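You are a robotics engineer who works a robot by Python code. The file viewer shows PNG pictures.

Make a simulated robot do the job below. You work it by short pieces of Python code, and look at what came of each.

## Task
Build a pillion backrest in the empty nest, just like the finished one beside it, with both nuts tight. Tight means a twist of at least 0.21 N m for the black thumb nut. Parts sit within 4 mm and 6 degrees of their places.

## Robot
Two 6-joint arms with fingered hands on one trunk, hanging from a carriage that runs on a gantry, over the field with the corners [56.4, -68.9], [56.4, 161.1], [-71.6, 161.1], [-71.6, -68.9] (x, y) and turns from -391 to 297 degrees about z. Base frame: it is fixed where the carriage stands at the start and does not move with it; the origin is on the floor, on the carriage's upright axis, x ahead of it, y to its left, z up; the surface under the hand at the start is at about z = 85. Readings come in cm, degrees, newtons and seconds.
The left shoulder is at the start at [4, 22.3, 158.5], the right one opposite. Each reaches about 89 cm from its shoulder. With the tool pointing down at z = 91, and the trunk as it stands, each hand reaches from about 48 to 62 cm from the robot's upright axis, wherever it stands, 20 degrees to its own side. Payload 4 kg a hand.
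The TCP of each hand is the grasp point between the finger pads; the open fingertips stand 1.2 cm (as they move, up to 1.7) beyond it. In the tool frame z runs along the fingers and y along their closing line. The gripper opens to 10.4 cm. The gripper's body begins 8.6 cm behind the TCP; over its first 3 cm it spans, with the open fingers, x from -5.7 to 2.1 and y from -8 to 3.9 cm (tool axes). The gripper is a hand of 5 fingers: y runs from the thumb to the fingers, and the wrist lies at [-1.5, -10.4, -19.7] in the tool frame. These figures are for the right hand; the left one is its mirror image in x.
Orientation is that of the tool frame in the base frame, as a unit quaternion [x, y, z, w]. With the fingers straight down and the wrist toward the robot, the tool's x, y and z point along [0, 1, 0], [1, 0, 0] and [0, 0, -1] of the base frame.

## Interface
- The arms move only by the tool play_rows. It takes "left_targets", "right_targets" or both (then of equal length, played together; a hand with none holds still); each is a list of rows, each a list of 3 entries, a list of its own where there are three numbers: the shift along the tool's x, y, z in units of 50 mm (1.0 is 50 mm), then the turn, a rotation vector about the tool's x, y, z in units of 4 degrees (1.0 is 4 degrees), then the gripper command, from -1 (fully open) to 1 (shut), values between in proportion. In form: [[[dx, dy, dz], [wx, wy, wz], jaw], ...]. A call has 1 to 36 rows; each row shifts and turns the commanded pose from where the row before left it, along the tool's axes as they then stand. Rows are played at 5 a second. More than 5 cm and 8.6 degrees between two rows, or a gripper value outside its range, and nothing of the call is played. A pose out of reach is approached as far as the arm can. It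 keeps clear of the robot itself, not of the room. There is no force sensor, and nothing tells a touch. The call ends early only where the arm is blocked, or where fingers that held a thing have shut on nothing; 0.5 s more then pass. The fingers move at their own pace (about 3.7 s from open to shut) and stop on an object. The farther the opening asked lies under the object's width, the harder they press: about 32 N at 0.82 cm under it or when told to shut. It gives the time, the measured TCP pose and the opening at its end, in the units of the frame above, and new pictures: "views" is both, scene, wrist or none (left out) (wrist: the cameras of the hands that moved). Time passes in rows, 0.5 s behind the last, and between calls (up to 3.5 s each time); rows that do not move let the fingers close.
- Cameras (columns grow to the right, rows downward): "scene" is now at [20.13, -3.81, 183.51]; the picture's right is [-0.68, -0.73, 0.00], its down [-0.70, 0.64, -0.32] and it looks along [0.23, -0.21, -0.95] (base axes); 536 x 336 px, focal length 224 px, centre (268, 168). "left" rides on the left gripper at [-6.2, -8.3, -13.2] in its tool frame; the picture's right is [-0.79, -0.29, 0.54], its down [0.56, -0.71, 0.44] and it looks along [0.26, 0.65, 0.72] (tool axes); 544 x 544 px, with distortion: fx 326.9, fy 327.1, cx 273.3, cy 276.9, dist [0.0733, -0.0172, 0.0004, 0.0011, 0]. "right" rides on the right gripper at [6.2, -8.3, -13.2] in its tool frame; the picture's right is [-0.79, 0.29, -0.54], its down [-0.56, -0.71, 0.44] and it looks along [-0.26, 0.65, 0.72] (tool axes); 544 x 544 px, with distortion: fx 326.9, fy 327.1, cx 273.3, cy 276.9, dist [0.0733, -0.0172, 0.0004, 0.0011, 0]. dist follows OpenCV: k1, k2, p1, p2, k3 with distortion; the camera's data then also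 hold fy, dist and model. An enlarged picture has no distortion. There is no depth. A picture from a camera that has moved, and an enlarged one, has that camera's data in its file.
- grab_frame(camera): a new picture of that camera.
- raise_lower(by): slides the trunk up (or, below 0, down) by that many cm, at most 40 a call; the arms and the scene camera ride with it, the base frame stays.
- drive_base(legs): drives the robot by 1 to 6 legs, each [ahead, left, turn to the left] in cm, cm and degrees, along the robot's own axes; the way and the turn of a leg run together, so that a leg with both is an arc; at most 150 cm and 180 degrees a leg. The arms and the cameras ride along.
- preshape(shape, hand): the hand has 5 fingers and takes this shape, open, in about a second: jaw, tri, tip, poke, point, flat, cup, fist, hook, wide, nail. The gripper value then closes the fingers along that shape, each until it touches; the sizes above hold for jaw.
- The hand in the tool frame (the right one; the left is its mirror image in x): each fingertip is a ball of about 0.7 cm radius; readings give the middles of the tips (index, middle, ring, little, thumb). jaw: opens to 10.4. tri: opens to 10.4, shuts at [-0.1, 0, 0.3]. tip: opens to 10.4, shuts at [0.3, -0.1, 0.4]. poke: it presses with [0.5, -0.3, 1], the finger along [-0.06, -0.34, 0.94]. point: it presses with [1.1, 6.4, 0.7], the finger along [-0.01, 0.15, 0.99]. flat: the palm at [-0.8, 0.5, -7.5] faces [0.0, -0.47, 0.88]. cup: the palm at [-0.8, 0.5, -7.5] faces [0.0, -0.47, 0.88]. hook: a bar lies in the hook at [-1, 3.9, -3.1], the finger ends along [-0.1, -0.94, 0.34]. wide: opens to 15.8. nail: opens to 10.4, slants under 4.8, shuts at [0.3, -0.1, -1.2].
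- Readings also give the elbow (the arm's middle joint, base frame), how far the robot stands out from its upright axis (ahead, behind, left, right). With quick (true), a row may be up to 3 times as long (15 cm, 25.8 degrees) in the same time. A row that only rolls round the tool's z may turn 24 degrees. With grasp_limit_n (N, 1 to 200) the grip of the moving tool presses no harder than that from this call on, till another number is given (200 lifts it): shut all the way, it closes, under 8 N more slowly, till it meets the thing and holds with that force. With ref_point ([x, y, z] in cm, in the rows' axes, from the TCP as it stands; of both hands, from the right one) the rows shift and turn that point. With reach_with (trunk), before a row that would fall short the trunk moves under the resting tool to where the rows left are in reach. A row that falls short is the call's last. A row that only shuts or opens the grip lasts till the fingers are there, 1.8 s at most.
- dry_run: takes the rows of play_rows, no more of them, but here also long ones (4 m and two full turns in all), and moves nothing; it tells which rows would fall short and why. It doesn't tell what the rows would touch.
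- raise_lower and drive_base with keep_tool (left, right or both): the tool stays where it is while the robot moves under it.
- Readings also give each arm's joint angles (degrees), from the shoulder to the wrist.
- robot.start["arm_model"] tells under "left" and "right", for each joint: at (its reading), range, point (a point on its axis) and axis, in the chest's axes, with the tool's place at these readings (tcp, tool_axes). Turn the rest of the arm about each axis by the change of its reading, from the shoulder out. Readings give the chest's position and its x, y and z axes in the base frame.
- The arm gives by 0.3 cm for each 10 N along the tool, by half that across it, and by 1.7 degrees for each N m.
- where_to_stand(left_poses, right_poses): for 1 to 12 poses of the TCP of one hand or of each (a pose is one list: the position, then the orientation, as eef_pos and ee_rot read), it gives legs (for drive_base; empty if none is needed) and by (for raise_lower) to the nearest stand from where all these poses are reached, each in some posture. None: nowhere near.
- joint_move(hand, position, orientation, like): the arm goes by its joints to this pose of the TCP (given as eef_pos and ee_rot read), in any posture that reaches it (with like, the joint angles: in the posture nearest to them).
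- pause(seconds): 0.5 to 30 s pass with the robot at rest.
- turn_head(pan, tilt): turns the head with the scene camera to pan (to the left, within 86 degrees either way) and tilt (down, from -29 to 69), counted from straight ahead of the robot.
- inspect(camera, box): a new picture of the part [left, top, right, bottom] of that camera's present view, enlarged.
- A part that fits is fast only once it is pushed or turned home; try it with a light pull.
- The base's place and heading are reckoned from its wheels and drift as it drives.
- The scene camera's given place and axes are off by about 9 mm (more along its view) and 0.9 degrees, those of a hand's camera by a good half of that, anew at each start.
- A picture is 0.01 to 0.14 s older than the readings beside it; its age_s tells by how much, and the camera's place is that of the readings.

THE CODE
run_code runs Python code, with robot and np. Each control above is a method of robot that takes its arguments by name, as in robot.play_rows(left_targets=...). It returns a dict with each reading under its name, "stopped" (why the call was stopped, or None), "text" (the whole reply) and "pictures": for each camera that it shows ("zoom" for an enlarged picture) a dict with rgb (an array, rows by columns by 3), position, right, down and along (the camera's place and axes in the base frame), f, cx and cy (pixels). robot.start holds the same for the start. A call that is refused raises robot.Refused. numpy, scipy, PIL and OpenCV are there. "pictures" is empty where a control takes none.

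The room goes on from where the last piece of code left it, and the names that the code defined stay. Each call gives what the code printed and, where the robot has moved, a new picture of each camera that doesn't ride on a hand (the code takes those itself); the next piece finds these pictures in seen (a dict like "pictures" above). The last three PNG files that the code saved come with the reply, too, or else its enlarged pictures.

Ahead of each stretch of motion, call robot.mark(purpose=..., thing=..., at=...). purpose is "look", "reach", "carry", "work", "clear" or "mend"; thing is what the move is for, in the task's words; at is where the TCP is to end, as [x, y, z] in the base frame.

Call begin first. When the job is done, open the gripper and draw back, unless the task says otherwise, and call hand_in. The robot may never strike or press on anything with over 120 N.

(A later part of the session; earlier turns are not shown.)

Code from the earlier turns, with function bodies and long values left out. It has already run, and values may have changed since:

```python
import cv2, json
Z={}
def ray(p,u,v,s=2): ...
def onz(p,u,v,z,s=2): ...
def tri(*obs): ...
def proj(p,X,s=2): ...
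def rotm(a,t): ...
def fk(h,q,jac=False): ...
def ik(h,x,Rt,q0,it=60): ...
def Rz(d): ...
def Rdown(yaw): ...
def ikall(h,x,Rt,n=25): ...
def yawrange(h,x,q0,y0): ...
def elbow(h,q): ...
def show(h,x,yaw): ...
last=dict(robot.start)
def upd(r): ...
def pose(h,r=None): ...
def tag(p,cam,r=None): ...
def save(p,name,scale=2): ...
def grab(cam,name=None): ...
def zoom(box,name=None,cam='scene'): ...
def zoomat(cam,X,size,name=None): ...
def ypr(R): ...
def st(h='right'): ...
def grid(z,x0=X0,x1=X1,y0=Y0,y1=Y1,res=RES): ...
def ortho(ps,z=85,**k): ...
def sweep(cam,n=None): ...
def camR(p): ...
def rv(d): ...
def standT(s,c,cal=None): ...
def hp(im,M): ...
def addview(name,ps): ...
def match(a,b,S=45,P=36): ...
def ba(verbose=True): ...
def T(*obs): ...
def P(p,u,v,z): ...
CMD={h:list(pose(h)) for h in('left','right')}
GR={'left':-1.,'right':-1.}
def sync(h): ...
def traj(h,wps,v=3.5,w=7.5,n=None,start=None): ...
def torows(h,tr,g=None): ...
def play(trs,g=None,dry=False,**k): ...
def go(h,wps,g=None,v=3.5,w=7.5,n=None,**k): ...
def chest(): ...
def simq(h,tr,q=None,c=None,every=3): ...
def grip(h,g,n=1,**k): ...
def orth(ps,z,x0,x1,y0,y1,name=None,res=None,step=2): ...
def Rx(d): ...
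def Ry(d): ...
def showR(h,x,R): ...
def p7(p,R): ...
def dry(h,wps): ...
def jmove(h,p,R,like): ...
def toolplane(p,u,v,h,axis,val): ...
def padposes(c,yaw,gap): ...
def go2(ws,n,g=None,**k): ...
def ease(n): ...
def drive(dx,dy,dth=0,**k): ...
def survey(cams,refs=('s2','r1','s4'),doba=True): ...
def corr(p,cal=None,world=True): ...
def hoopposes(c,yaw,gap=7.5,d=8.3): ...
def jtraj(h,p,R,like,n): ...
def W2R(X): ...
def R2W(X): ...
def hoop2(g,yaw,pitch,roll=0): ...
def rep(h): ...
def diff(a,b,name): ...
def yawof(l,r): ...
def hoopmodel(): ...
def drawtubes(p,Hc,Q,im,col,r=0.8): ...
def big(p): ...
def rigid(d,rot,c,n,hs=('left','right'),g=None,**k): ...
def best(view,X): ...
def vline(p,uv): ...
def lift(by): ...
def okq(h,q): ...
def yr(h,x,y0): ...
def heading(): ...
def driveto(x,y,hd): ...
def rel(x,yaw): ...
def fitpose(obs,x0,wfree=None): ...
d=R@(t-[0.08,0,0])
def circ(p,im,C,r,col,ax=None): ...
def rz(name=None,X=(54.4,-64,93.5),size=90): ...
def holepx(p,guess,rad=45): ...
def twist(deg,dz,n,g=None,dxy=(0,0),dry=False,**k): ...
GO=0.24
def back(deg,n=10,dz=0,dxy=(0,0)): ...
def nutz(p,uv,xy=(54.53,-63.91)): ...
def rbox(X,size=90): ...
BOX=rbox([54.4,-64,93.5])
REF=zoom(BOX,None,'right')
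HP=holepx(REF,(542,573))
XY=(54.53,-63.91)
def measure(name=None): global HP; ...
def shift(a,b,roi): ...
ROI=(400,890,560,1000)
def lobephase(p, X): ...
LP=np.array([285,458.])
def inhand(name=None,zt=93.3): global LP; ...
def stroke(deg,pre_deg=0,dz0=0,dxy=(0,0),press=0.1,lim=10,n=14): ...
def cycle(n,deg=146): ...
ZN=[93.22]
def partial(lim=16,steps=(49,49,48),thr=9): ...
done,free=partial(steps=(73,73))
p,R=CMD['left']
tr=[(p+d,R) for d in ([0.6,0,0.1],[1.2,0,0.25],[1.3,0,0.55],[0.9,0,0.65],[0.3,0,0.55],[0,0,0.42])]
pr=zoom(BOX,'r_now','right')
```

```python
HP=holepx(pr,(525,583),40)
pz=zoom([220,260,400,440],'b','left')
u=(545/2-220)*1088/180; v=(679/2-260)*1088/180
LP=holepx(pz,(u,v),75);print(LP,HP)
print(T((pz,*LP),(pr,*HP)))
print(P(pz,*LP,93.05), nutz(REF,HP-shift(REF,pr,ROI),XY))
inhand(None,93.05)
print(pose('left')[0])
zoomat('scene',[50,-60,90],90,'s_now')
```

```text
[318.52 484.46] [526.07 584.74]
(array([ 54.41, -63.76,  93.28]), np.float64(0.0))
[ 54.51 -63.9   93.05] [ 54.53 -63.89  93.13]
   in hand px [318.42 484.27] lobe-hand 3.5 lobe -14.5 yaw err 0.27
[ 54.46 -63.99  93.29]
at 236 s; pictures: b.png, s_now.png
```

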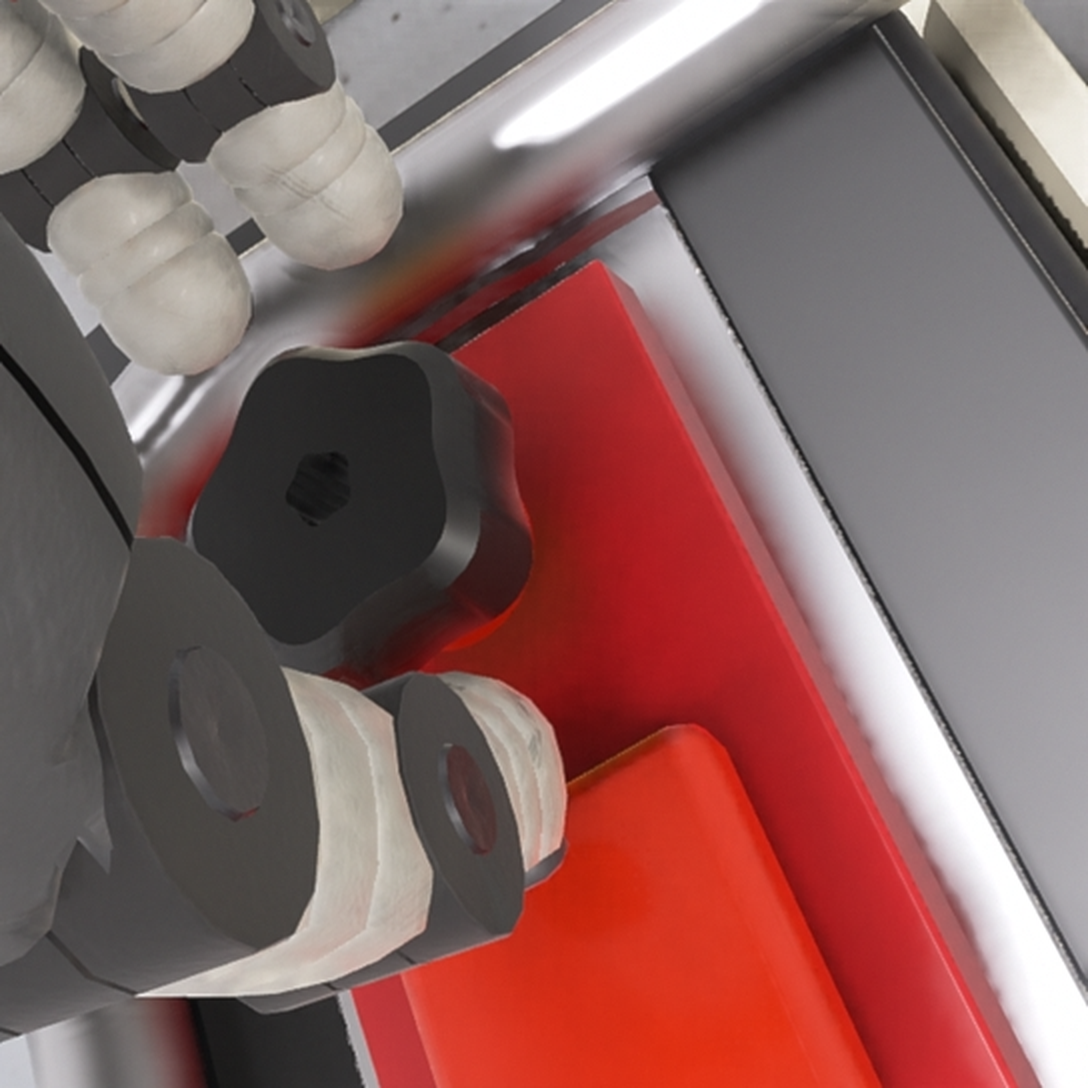

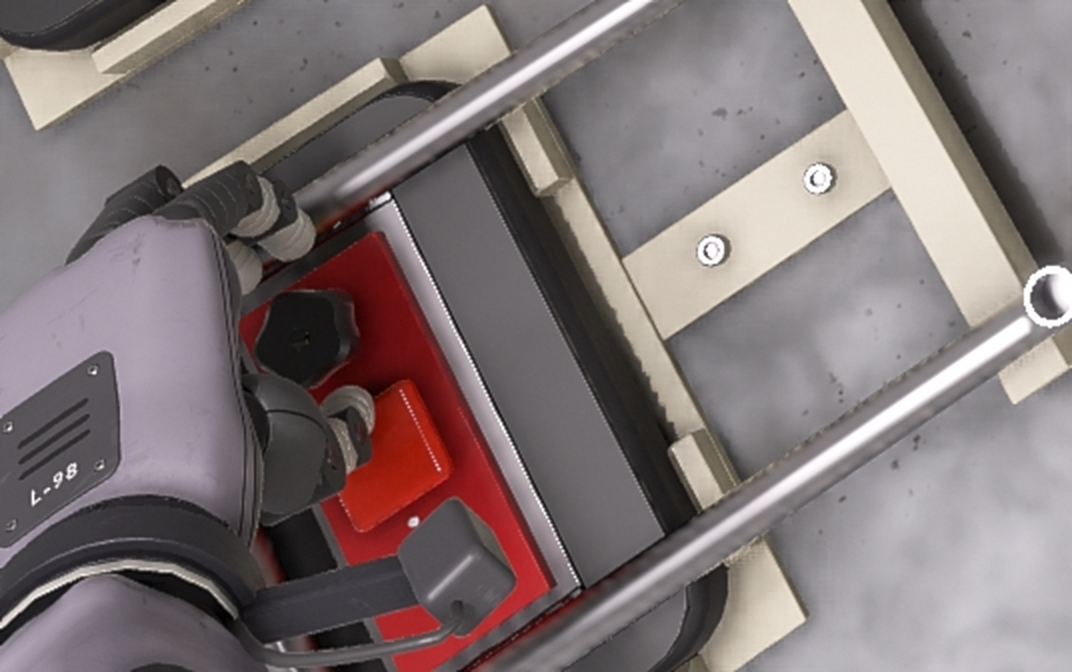

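```python
robot.mark(purpose='work',thing='black thumb nut',at=[54.5,-63.9,93.0])
ZN[0]=93.04
def partial(lim=16,steps=(49,49,48),thr=9,dz0=0,dxy=(0,0),press=0.05,pre=0):
    done=0
    for i,d in enumerate(steps):
        if i==0: stroke(-d,pre_deg=pre,dz0=dz0,dxy=dxy,press=press,lim=lim,n=6)
        else: twist(-d,0,6)
        done+=d;rep('left');lag=inhand('b',ZN[0])
        if abs(lag)>thr or last['stopped']: return done,False
    return done,True
LP=np.array([300,465.])
print(partial(dz0=-0.2,dxy=(0.02,0.03)))
measure('a');
```

```text
left t 239.8 pos [ 54.42 -63.94  93.06] yaw/tilt -139.03 [0.2  0.16] w 1.53 q [-4.0, 21.3, 0.0, 71.4, -117.2, 58.5, 96.4] stopped None base [23.27, -29.85, -80.8] chest [23.56, -29.78, 154.98]
   err [-0.08 -0.11  0.07] tips [[-0.7, 1.46, 0.55], [0.96, 1.41, 0.42], [2.69, -0.39, -6.62], [4.37, -0.67, -7.03], [0.03, -2.11, 0.25]]
   in hand px [315.32 480.88] lobe-hand 5.3 lobe 10.3 yaw err 0.24
left t 241.7 pos [ 54.31 -63.73  92.99] yaw/tilt 171.65 [0.25 0.06] w 1.54 q [12.1, 18.4, 0.0, 54.4, -128.8, 88.7, 54.7] stopped None base [23.27, -29.85, -80.8] chest [23.55, -29.76, 154.98]
   err [-0.19  0.1  -0.  ] tips [[-0.7, 1.46, 0.55], [1.06, 1.32, 0.36], [2.69, -0.39, -6.62], [4.37, -0.67, -7.03], [0.04, -1.98, 0.3]]
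   in hand px [314.39 476.06] lobe-hand 7.9 lobe 35.5 yaw err -0.08
left t 243.3 pos [ 54.49 -63.82  92.93] yaw/tilt 124.3 [0.11 0.03] w 1.6 q [22.4, 12.1, 0.0, 46.7, -157.9, 105.7, 16.0] stopped None base [23.27, -29.85, -80.8] chest [23.56, -29.77, 154.98]
   err [-0.01  0.01 -0.06] tips [[-0.69, 1.37, 0.49], [1.06, 1.32, 0.36], [2.69, -0.39, -6.62], [4.37, -0.67, -7.03], [0.02, -2.09, 0.25]]
   in hand px [308.08 470.29] lobe-hand -1.7 lobe -21.4 yaw err 0.57
(146, True)
   nut px [534.78 590.07] shift [-4.16  3.04] top [ 54.53 -63.92  93.1 ]
at 243 s; pictures: scene, b.png, a.png
```

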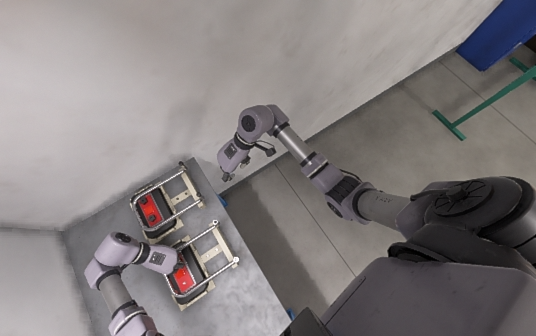

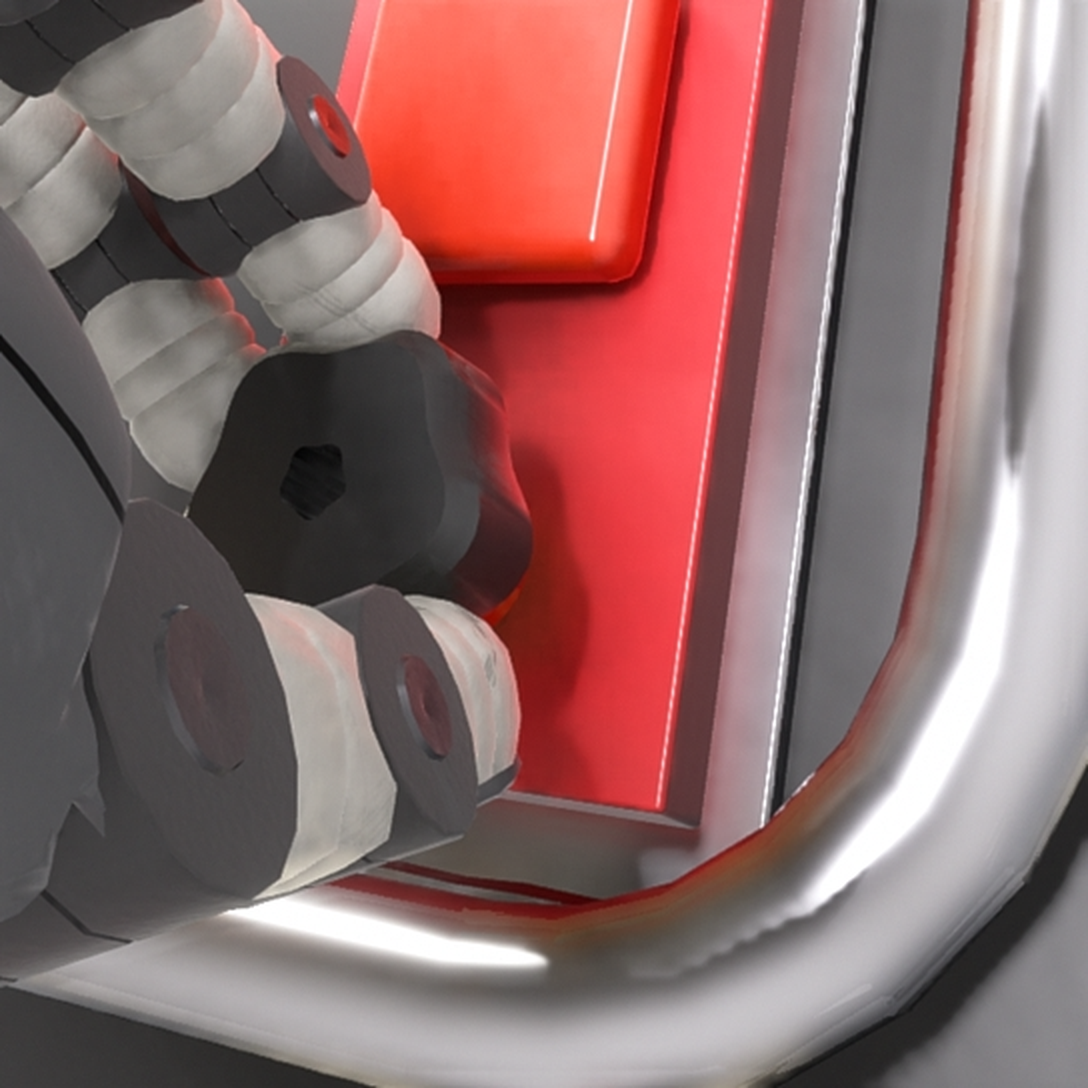

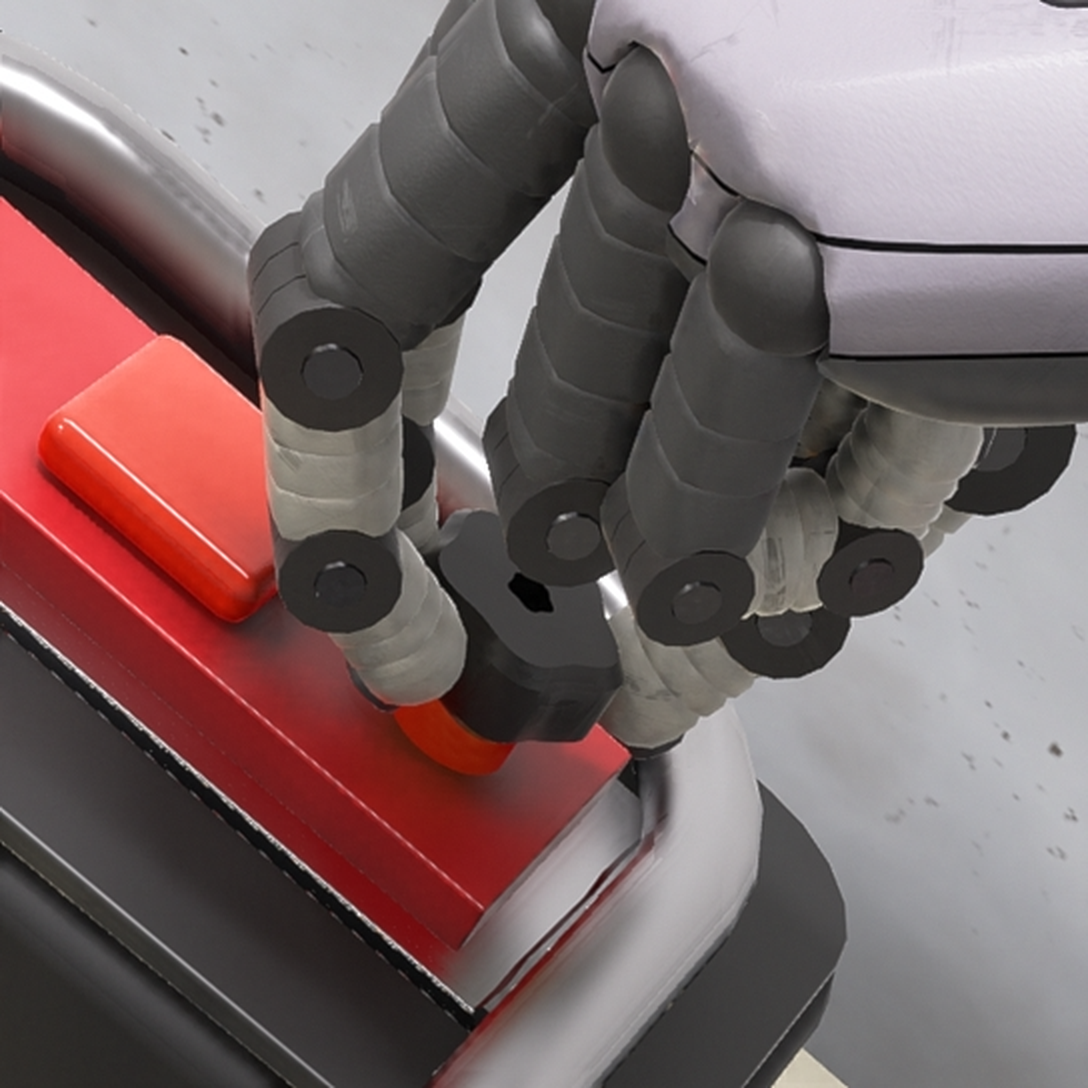

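```python
def back(deg,n=10,dz=0,dxy=(0,0)):
    p,R=CMD['left'];tr=[(p,R)]+[(p+np.array([dxy[0]*t,dxy[1]*t,dz*min(1,0.3+2*t)]),Rz(deg*t)@R) for t in ease(n)]
    return play({'left':tr},GO)
back(144,dz=0.2);rep('left');pa=measure('a');inhand('c',ZN[0])
print(partial(dz0=-0.14))
measure('a2');
```

```text
left t 247.0 pos [ 54.59 -63.9   93.26] yaw/tilt -91.95 [0.12 0.11] w 3.92 q [-13.9, 19.3, 0.0, 88.5, -149.4, 38.8, 162.2] stopped None base [23.27, -29.85, -80.8] chest [23.57, -29.78, 154.98]
   err [ 0.09 -0.07  0.07] tips [[-0.83, 2.75, 0.44], [0.95, 2.7, 0.39], [2.57, -0.68, -5.62], [4.22, -0.9, -6.12], [0.06, -2.78, 0.34]]
   nut px [534.34 590.71] shift [-4.48  1.75] top [ 54.53 -63.92  93.09]
   in hand px [323.1  462.97] lobe-hand 7.7 lobe -12.2 yaw err 0.32
left t 250.2 pos [ 54.45 -63.86  93.12] yaw/tilt -141.18 [-0.2  -0.16] w 1.85 q [-3.6, 21.4, 0.0, 70.9, -116.8, 59.5, 94.2] stopped None base [23.27, -29.85, -80.8] chest [23.57, -29.76, 154.98]
   err [-0.05 -0.03  0.12] tips [[-0.72, 1.64, 0.36], [1.01, 1.57, 0.33], [2.67, -0.48, -6.65], [4.33, -0.67, -7.12], [-0.05, -1.85, 0.28]]
   in hand px [296.71 462.46] lobe-hand 6.4 lobe 9.3 yaw err 0.09
left t 251.7 pos [ 54.6  -63.84  93.01] yaw/tilt 169.93 [-0.18 -0.15] w 1.85 q [12.7, 18.4, 0.0, 53.9, -129.5, 89.3, 53.1] stopped None base [23.27, -29.85, -80.8] chest [23.57, -29.78, 154.98]
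   err [ 0.1  -0.01  0.01] tips [[-0.8, 1.53, 0.34], [1.01, 1.57, 0.33], [2.67, -0.48, -6.65], [4.33, -0.67, -7.12], [-0.05, -1.85, 0.28]]
   in hand px [298.75 463.49] lobe-hand 6.5 lobe 32.5 yaw err 0.2
left t 253.3 pos [ 54.67 -63.99  93.  ] yaw/tilt 121.8 [-0.02 -0.36] w 1.85 q [22.7, 11.6, 0.0, 46.9, -160.0, 106.1, 14.2] stopped None base [23.27, -29.85, -80.8] chest [23.6, -29.79, 154.98]
   err [ 0.17 -0.16 -0.  ] tips [[-0.8, 1.53, 0.34], [1.01, 1.57, 0.33], [2.67, -0.48, -6.65], [4.33, -0.67, -7.12], [-0.08, -1.93, 0.27]]
   in hand px [298.65 458.76] lobe-hand 6.5 lobe -15.7 yaw err 0.07
(146, True)
   nut px [534.39 593.17] shift [-7.52  8.83] top [ 54.53 -63.94  93.06]
at 253 s; pictures: scene, c.png, b.png, a2.png
```

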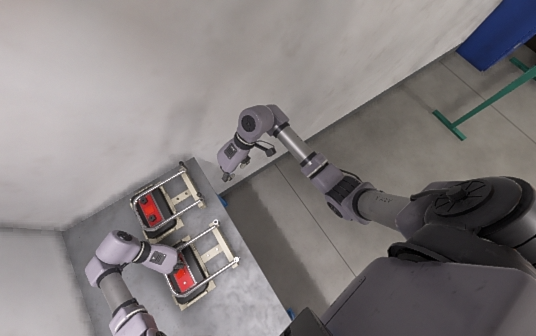

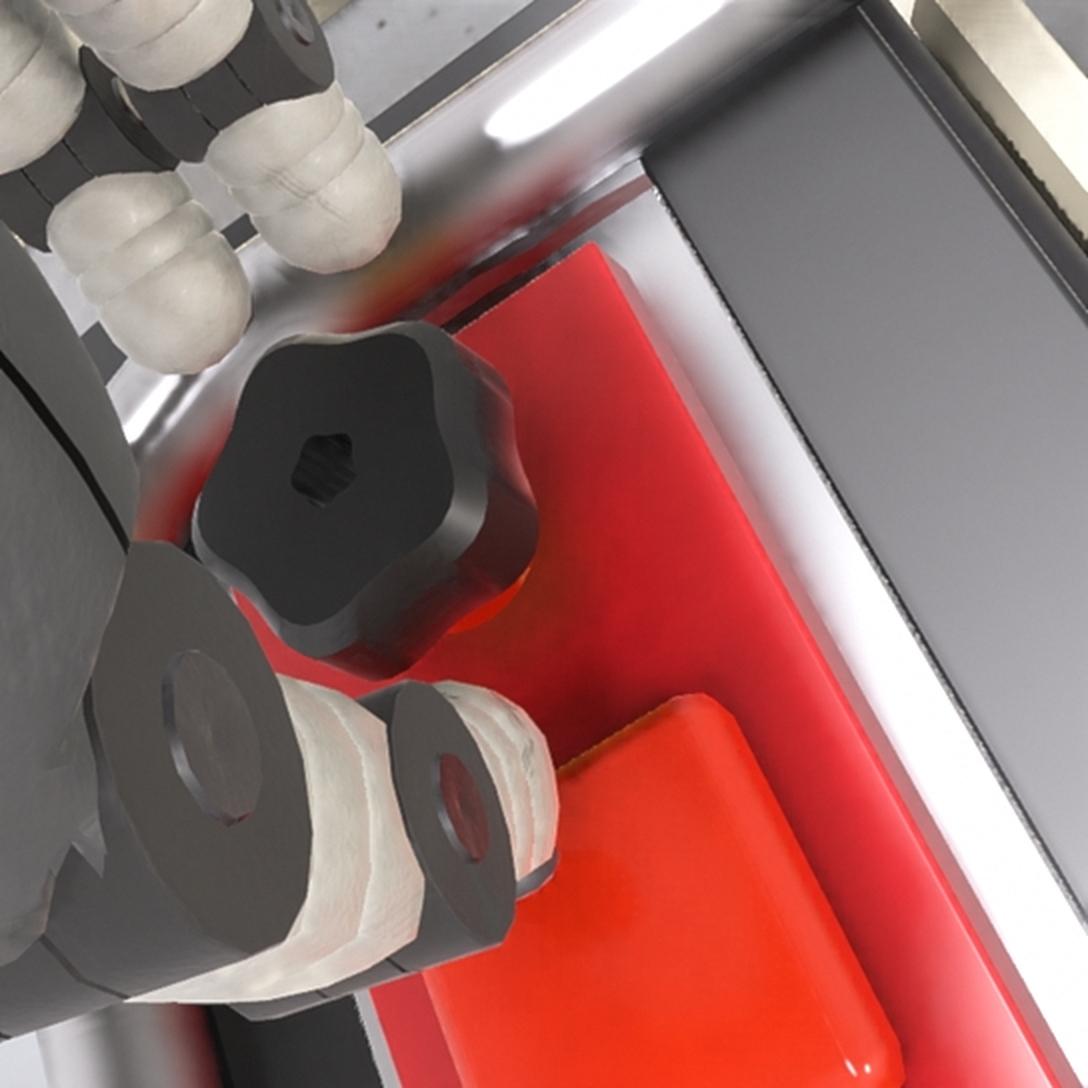

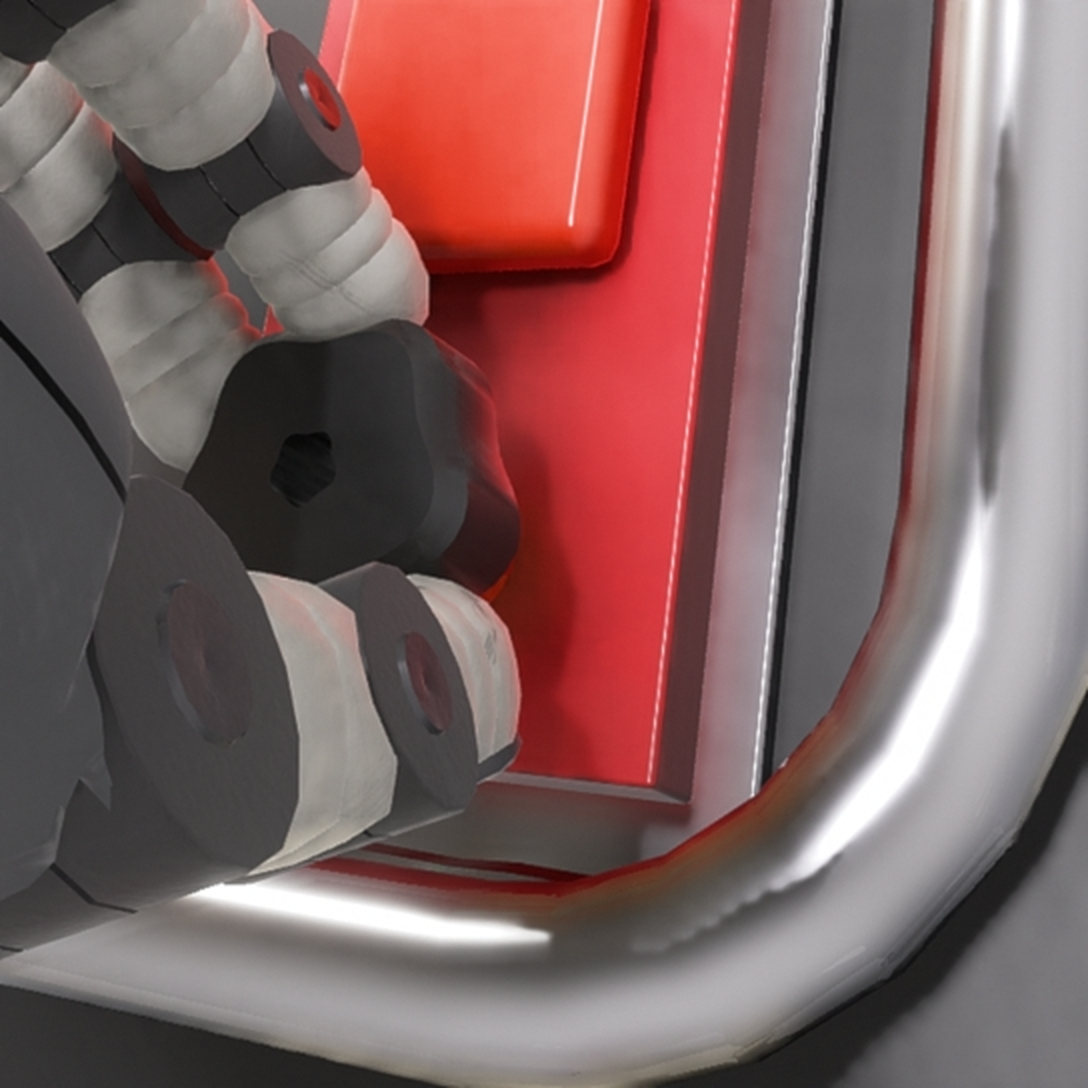

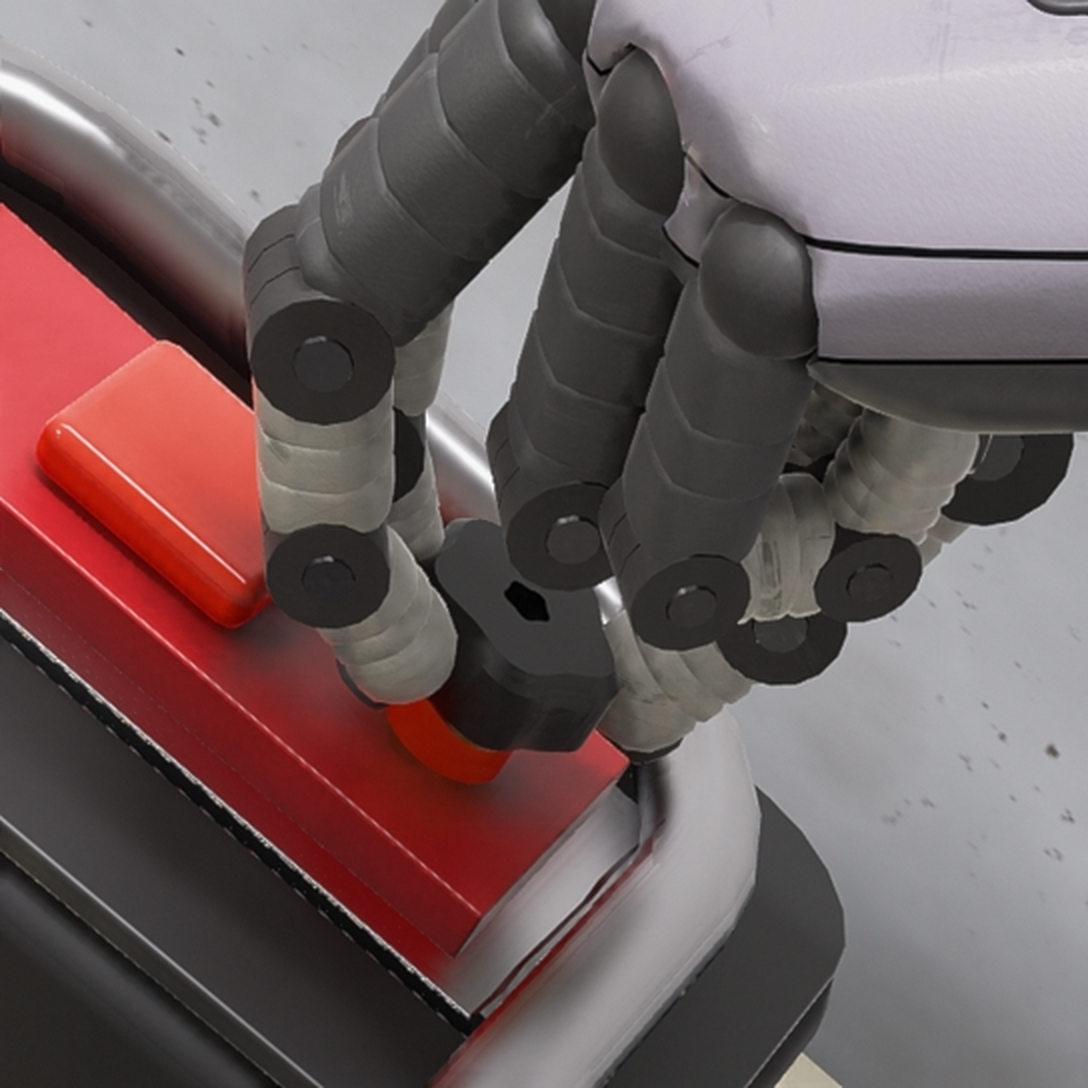

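```python
def cyc(n,zg=93.02,deg=146,lim=16):
    for i in range(n):
        y=ypr(CMD['left'][1])[0]; 
        back(deg,dz=zg+0.18-CMD['left'][0][2]);pa=measure('a');lag=inhand('c',ZN[0])
        if abs(lag-5)>8 or last['stopped']: return False
        stroke(-144,dz0=-0.12,press=0.06,lim=lim);rep('left');lag=inhand('b',ZN[0]);ZN[0]-=0.04
        if abs(lag-5)>6 or last['stopped']: return False
        deg=144
    return True
print(cyc(2))
```

```text
nut px [533.94 593.68] shift [-3.95  5.25] top [ 54.53 -63.93  93.05]
   in hand px [328.68 448.98] lobe-hand 34.1 lobe 14.3 yaw err 0.44
False
at 257 s; pictures: scene, a.png, c.png
```

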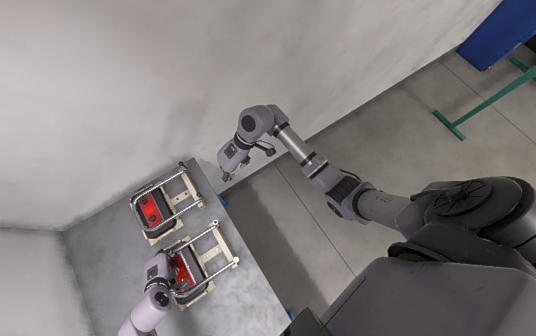

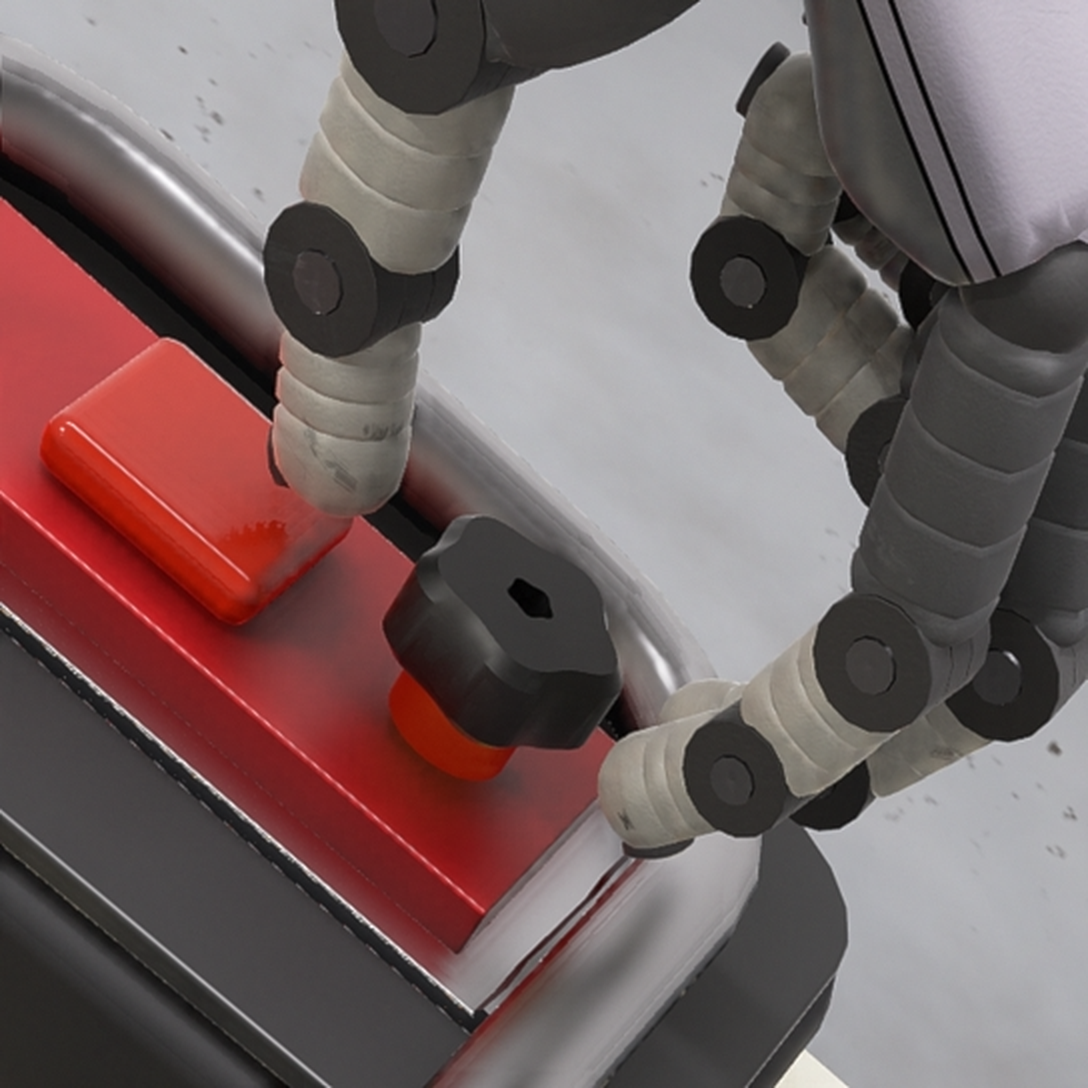

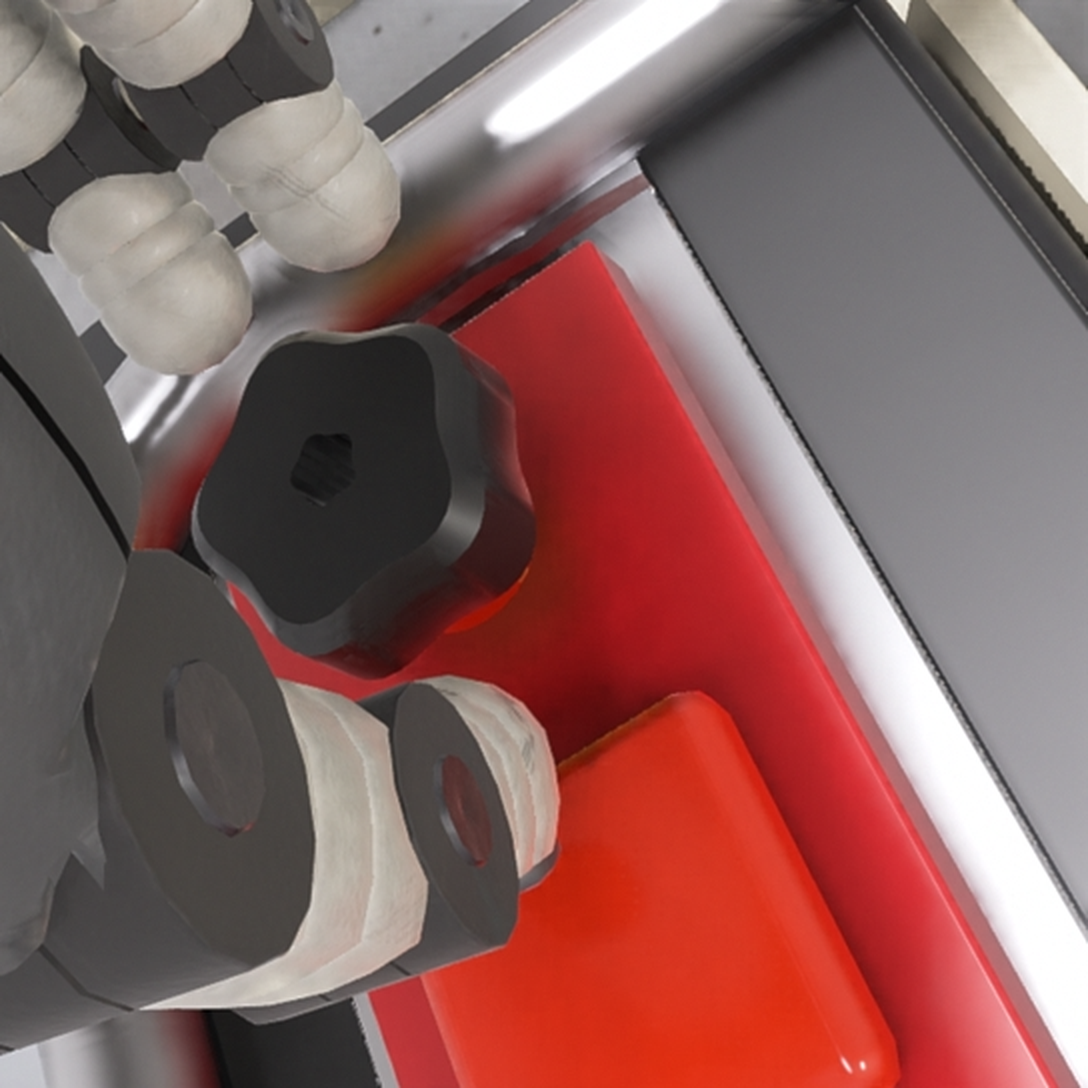

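```python
p=zoom([220,260,400,440],None,'left')
for uv in [(323,466),(328,449),(318,470)]:
    X=P(p,*uv,93.02);print(X,lobephase(p,X))
```

```text
[ 54.48 -63.98  93.02] -13.633794368956973
[ 54.38 -64.09  93.02] 15.803243280926699
[ 54.53 -63.97  93.02] -16.23682004707616
at 257 s; pictures: 697_zoom.png
```

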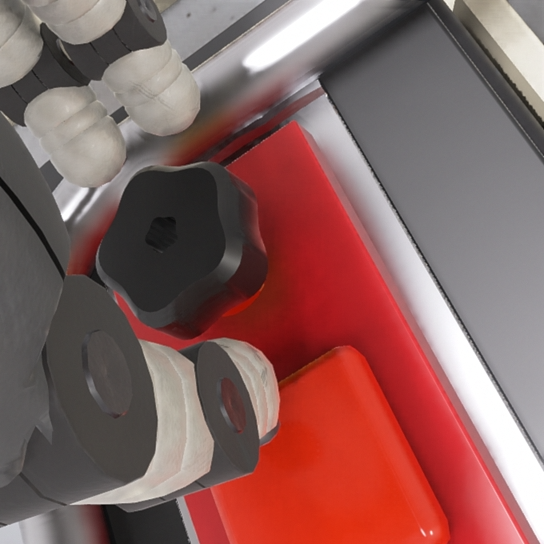

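```python
def holepx2(p,guess,rad=45,r0=30):
    g=cv2.cvtColor(big(p),cv2.COLOR_RGB2GRAY).astype(np.float32);u,v=map(int,guess);m=rad+60;w=g[v-m:v+m,u-m:u+m];w=np.minimum(w,np.median(w[30:-30,30:-30])+4)
    yy,xx=np.mgrid[-55:56,-55:56];rr=np.hypot(xx,yy);a=(rr<r0).astype(np.float32);b=((rr>r0+2)&(rr<r0+20)).astype(np.float32)
    f=cv2.filter2D(w,-1,b/b.sum()-a/a.sum())[60:-60,60:-60];j,i=np.unravel_index(f.argmax(),f.shape);return np.array([u-rad+i,v-rad+j],float)
def inhand(name=None,zt=93.3):
    global LP
    p=zoom([220,260,400,440],name,'left');LP=holepx2(p,LP);X=P(p,*LP,zt);ph=lobephase(p,X);y=ypr(pose('left')[1])[0]
    print('   in hand px',LP,X,'lobe-hand',round((ph-y+36)%72-36,1),'lobe',round(ph,1),'yaw err',round((y-ypr(CMD['left'][1])[0]+180)%360-180,2));return (ph-y+36)%72-36
lag=inhand('c',93.02)
if abs(lag-5)<6:
    stroke(-144,dz0=-0.12,press=0.06,lim=16);rep('left');lag=inhand('b',ZN[0]);ZN[0]=92.98
    if abs(lag-5)<6: print(cyc(1,deg=144))
```

```text
in hand px [324. 464.] [ 54.46 -63.99  93.02] lobe-hand 6.2 lobe -13.6 yaw err 0.44
left t 261.7 pos [ 54.52 -64.03  93.  ] yaw/tilt 123.72 [0.15 0.29] w 1.89 q [22.7, 12.0, 0.0, 46.2, -158.2, 105.8, 15.4] stopped None base [23.27, -29.85, -80.8] chest [23.58, -29.78, 154.98]
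   err [ 0.02 -0.2  -0.02] tips [[-0.7, 1.61, 0.42], [1.03, 1.61, 0.43], [2.71, -0.53, -6.44], [4.24, -0.68, -7.04], [-0.09, -1.93, 0.31]]
   in hand px [308. 474.] [ 54.38 -64.06  93.04] lobe-hand 5.3 lobe -15.0 yaw err -0.01
   nut px [532.72 596.55] shift [-3.59  6.03] top [ 54.53 -63.94  93.01]
   in hand px [325. 462.] [ 54.5  -64.04  92.98] lobe-hand 5.1 lobe -14.9 yaw err 0.32
left t 270.2 pos [ 54.58 -63.74  93.13] yaw/tilt 124.08 [0.15 0.29] w 1.94 q [22.5, 12.2, 0.0, 46.7, -157.8, 105.9, 15.8] stopped None base [23.27, -29.85, -80.8] chest [23.59, -29.78, 154.98]
   err [0.08 0.09 0.11] tips [[-0.71, 1.64, 0.42], [1.0, 1.54, 0.34], [2.72, -0.36, -6.63], [4.42, -0.64, -6.96], [-0.37, -1.85, 0.19]]
   in hand px [307. 486.] [ 54.54 -63.91  92.98] lobe-hand -33.4 lobe 18.7 yaw err 0.35
False
at 270 s; pictures: scene, a.png, c.png, b.png
```

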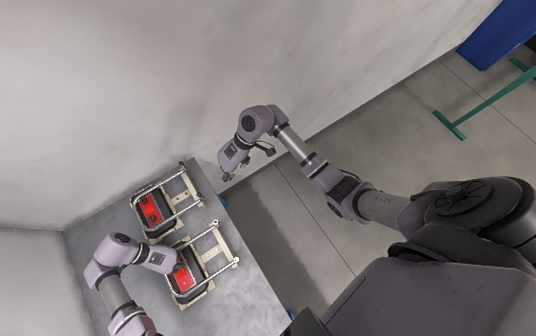

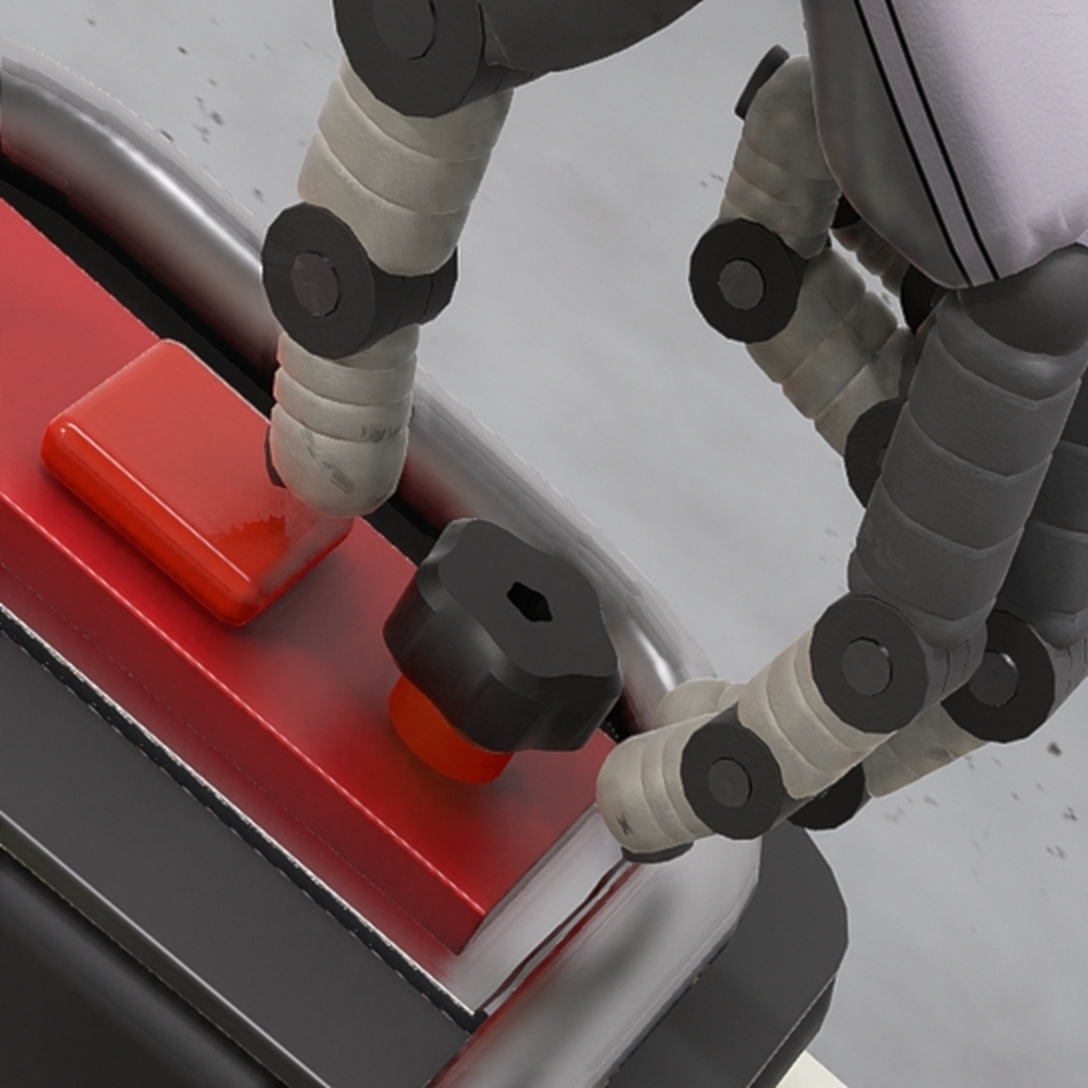

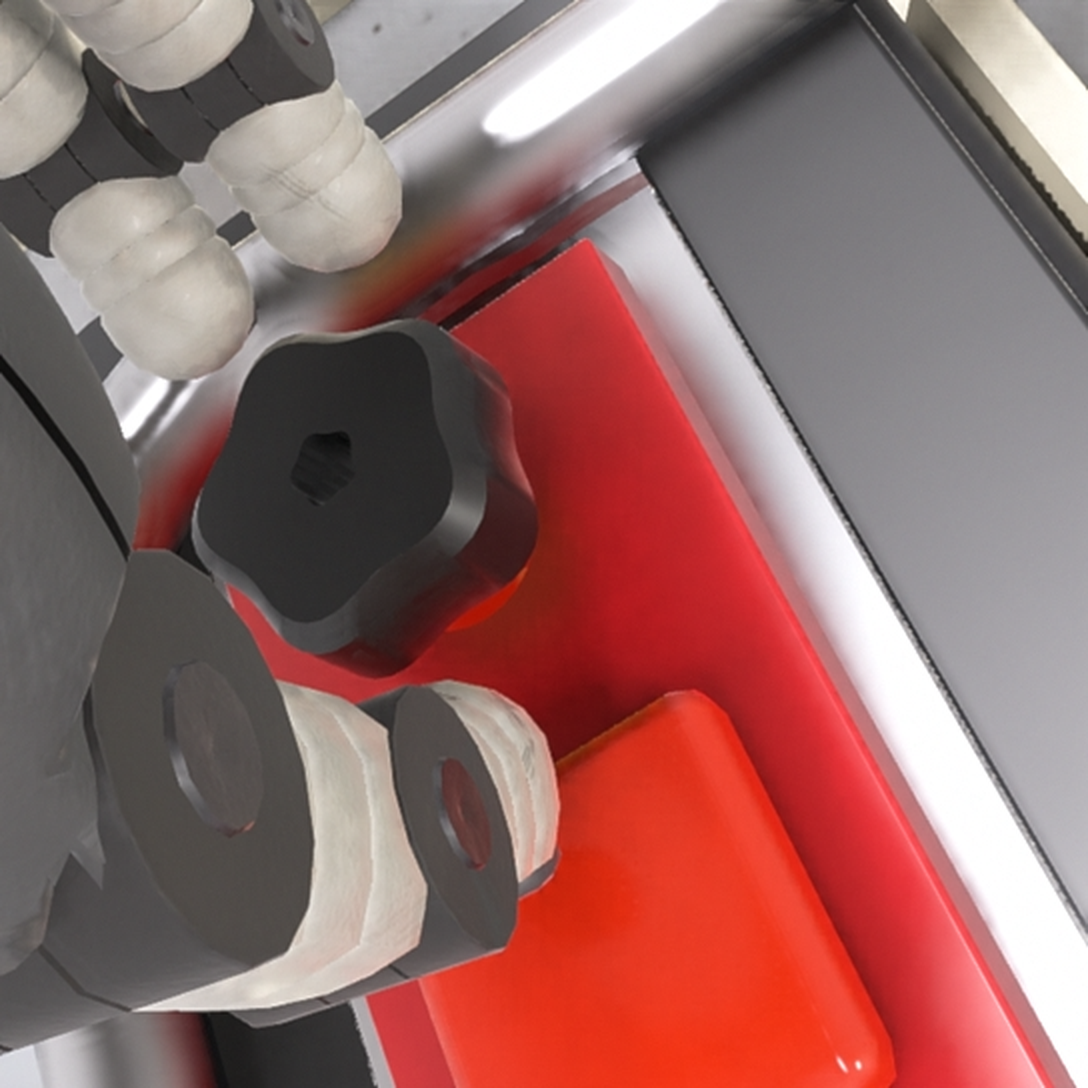

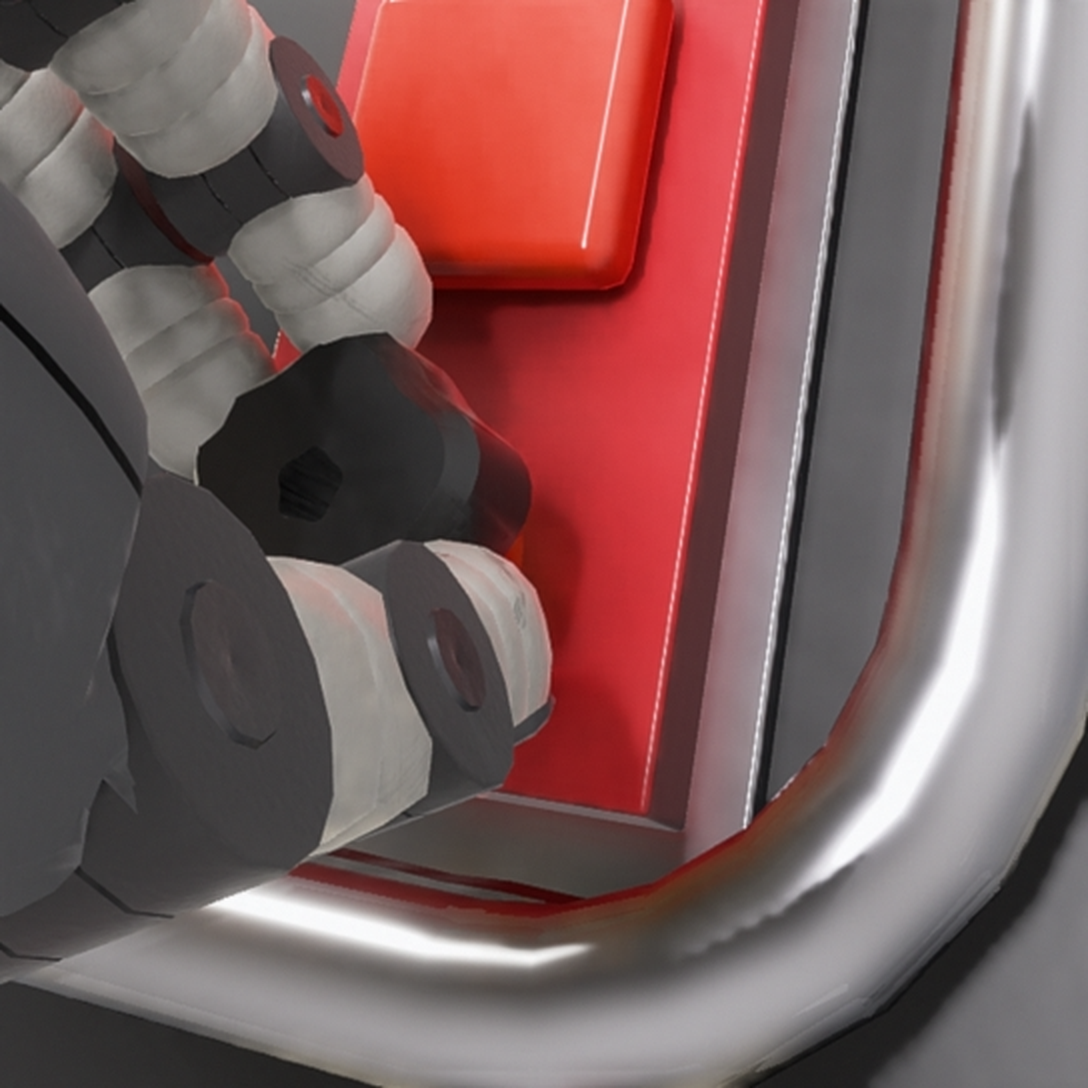

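```python
def qs(): return np.array(st('left')['joints'] if 'joints' in st('left') else 0)
print({k:v for k,v in st('left').items()})
grip('left',GO,2);rep('left');lag=inhand('c',92.98)
print({k:v for k,v in st('left').items()})
d=72+((lag-5)%72);print(d)
back(d,n=8,dz=0.1);rep('left');lag=inhand('c',92.98);measure('a')
stroke(-15,dz0=-0.15,press=0.05,lim=26,n=3);rep('left');lag=inhand('b',92.98)
twist(-15,0,3);rep('left');lag=inhand('b',92.98)
```

```text
left t 270.2 pos [ 54.58 -63.74  93.13] yaw/tilt 124.08 [0.15 0.29] w 1.94 q [22.5, 12.2, 0.0, 46.7, -157.8, 105.9, 15.8] stopped None base [23.27, -29.85, -80.8] chest [23.59, -29.78, 154.98]
Traceback (most recent call last):
  File "code93", line 2, in <module>
    print({k:v for k,v in st('left').items()})
                          ^^^^^^^^^^^^^^^^
AttributeError: 'NoneType' object has no attribute 'items'
at 270 s; pictures: none, as the robot has not moved
```

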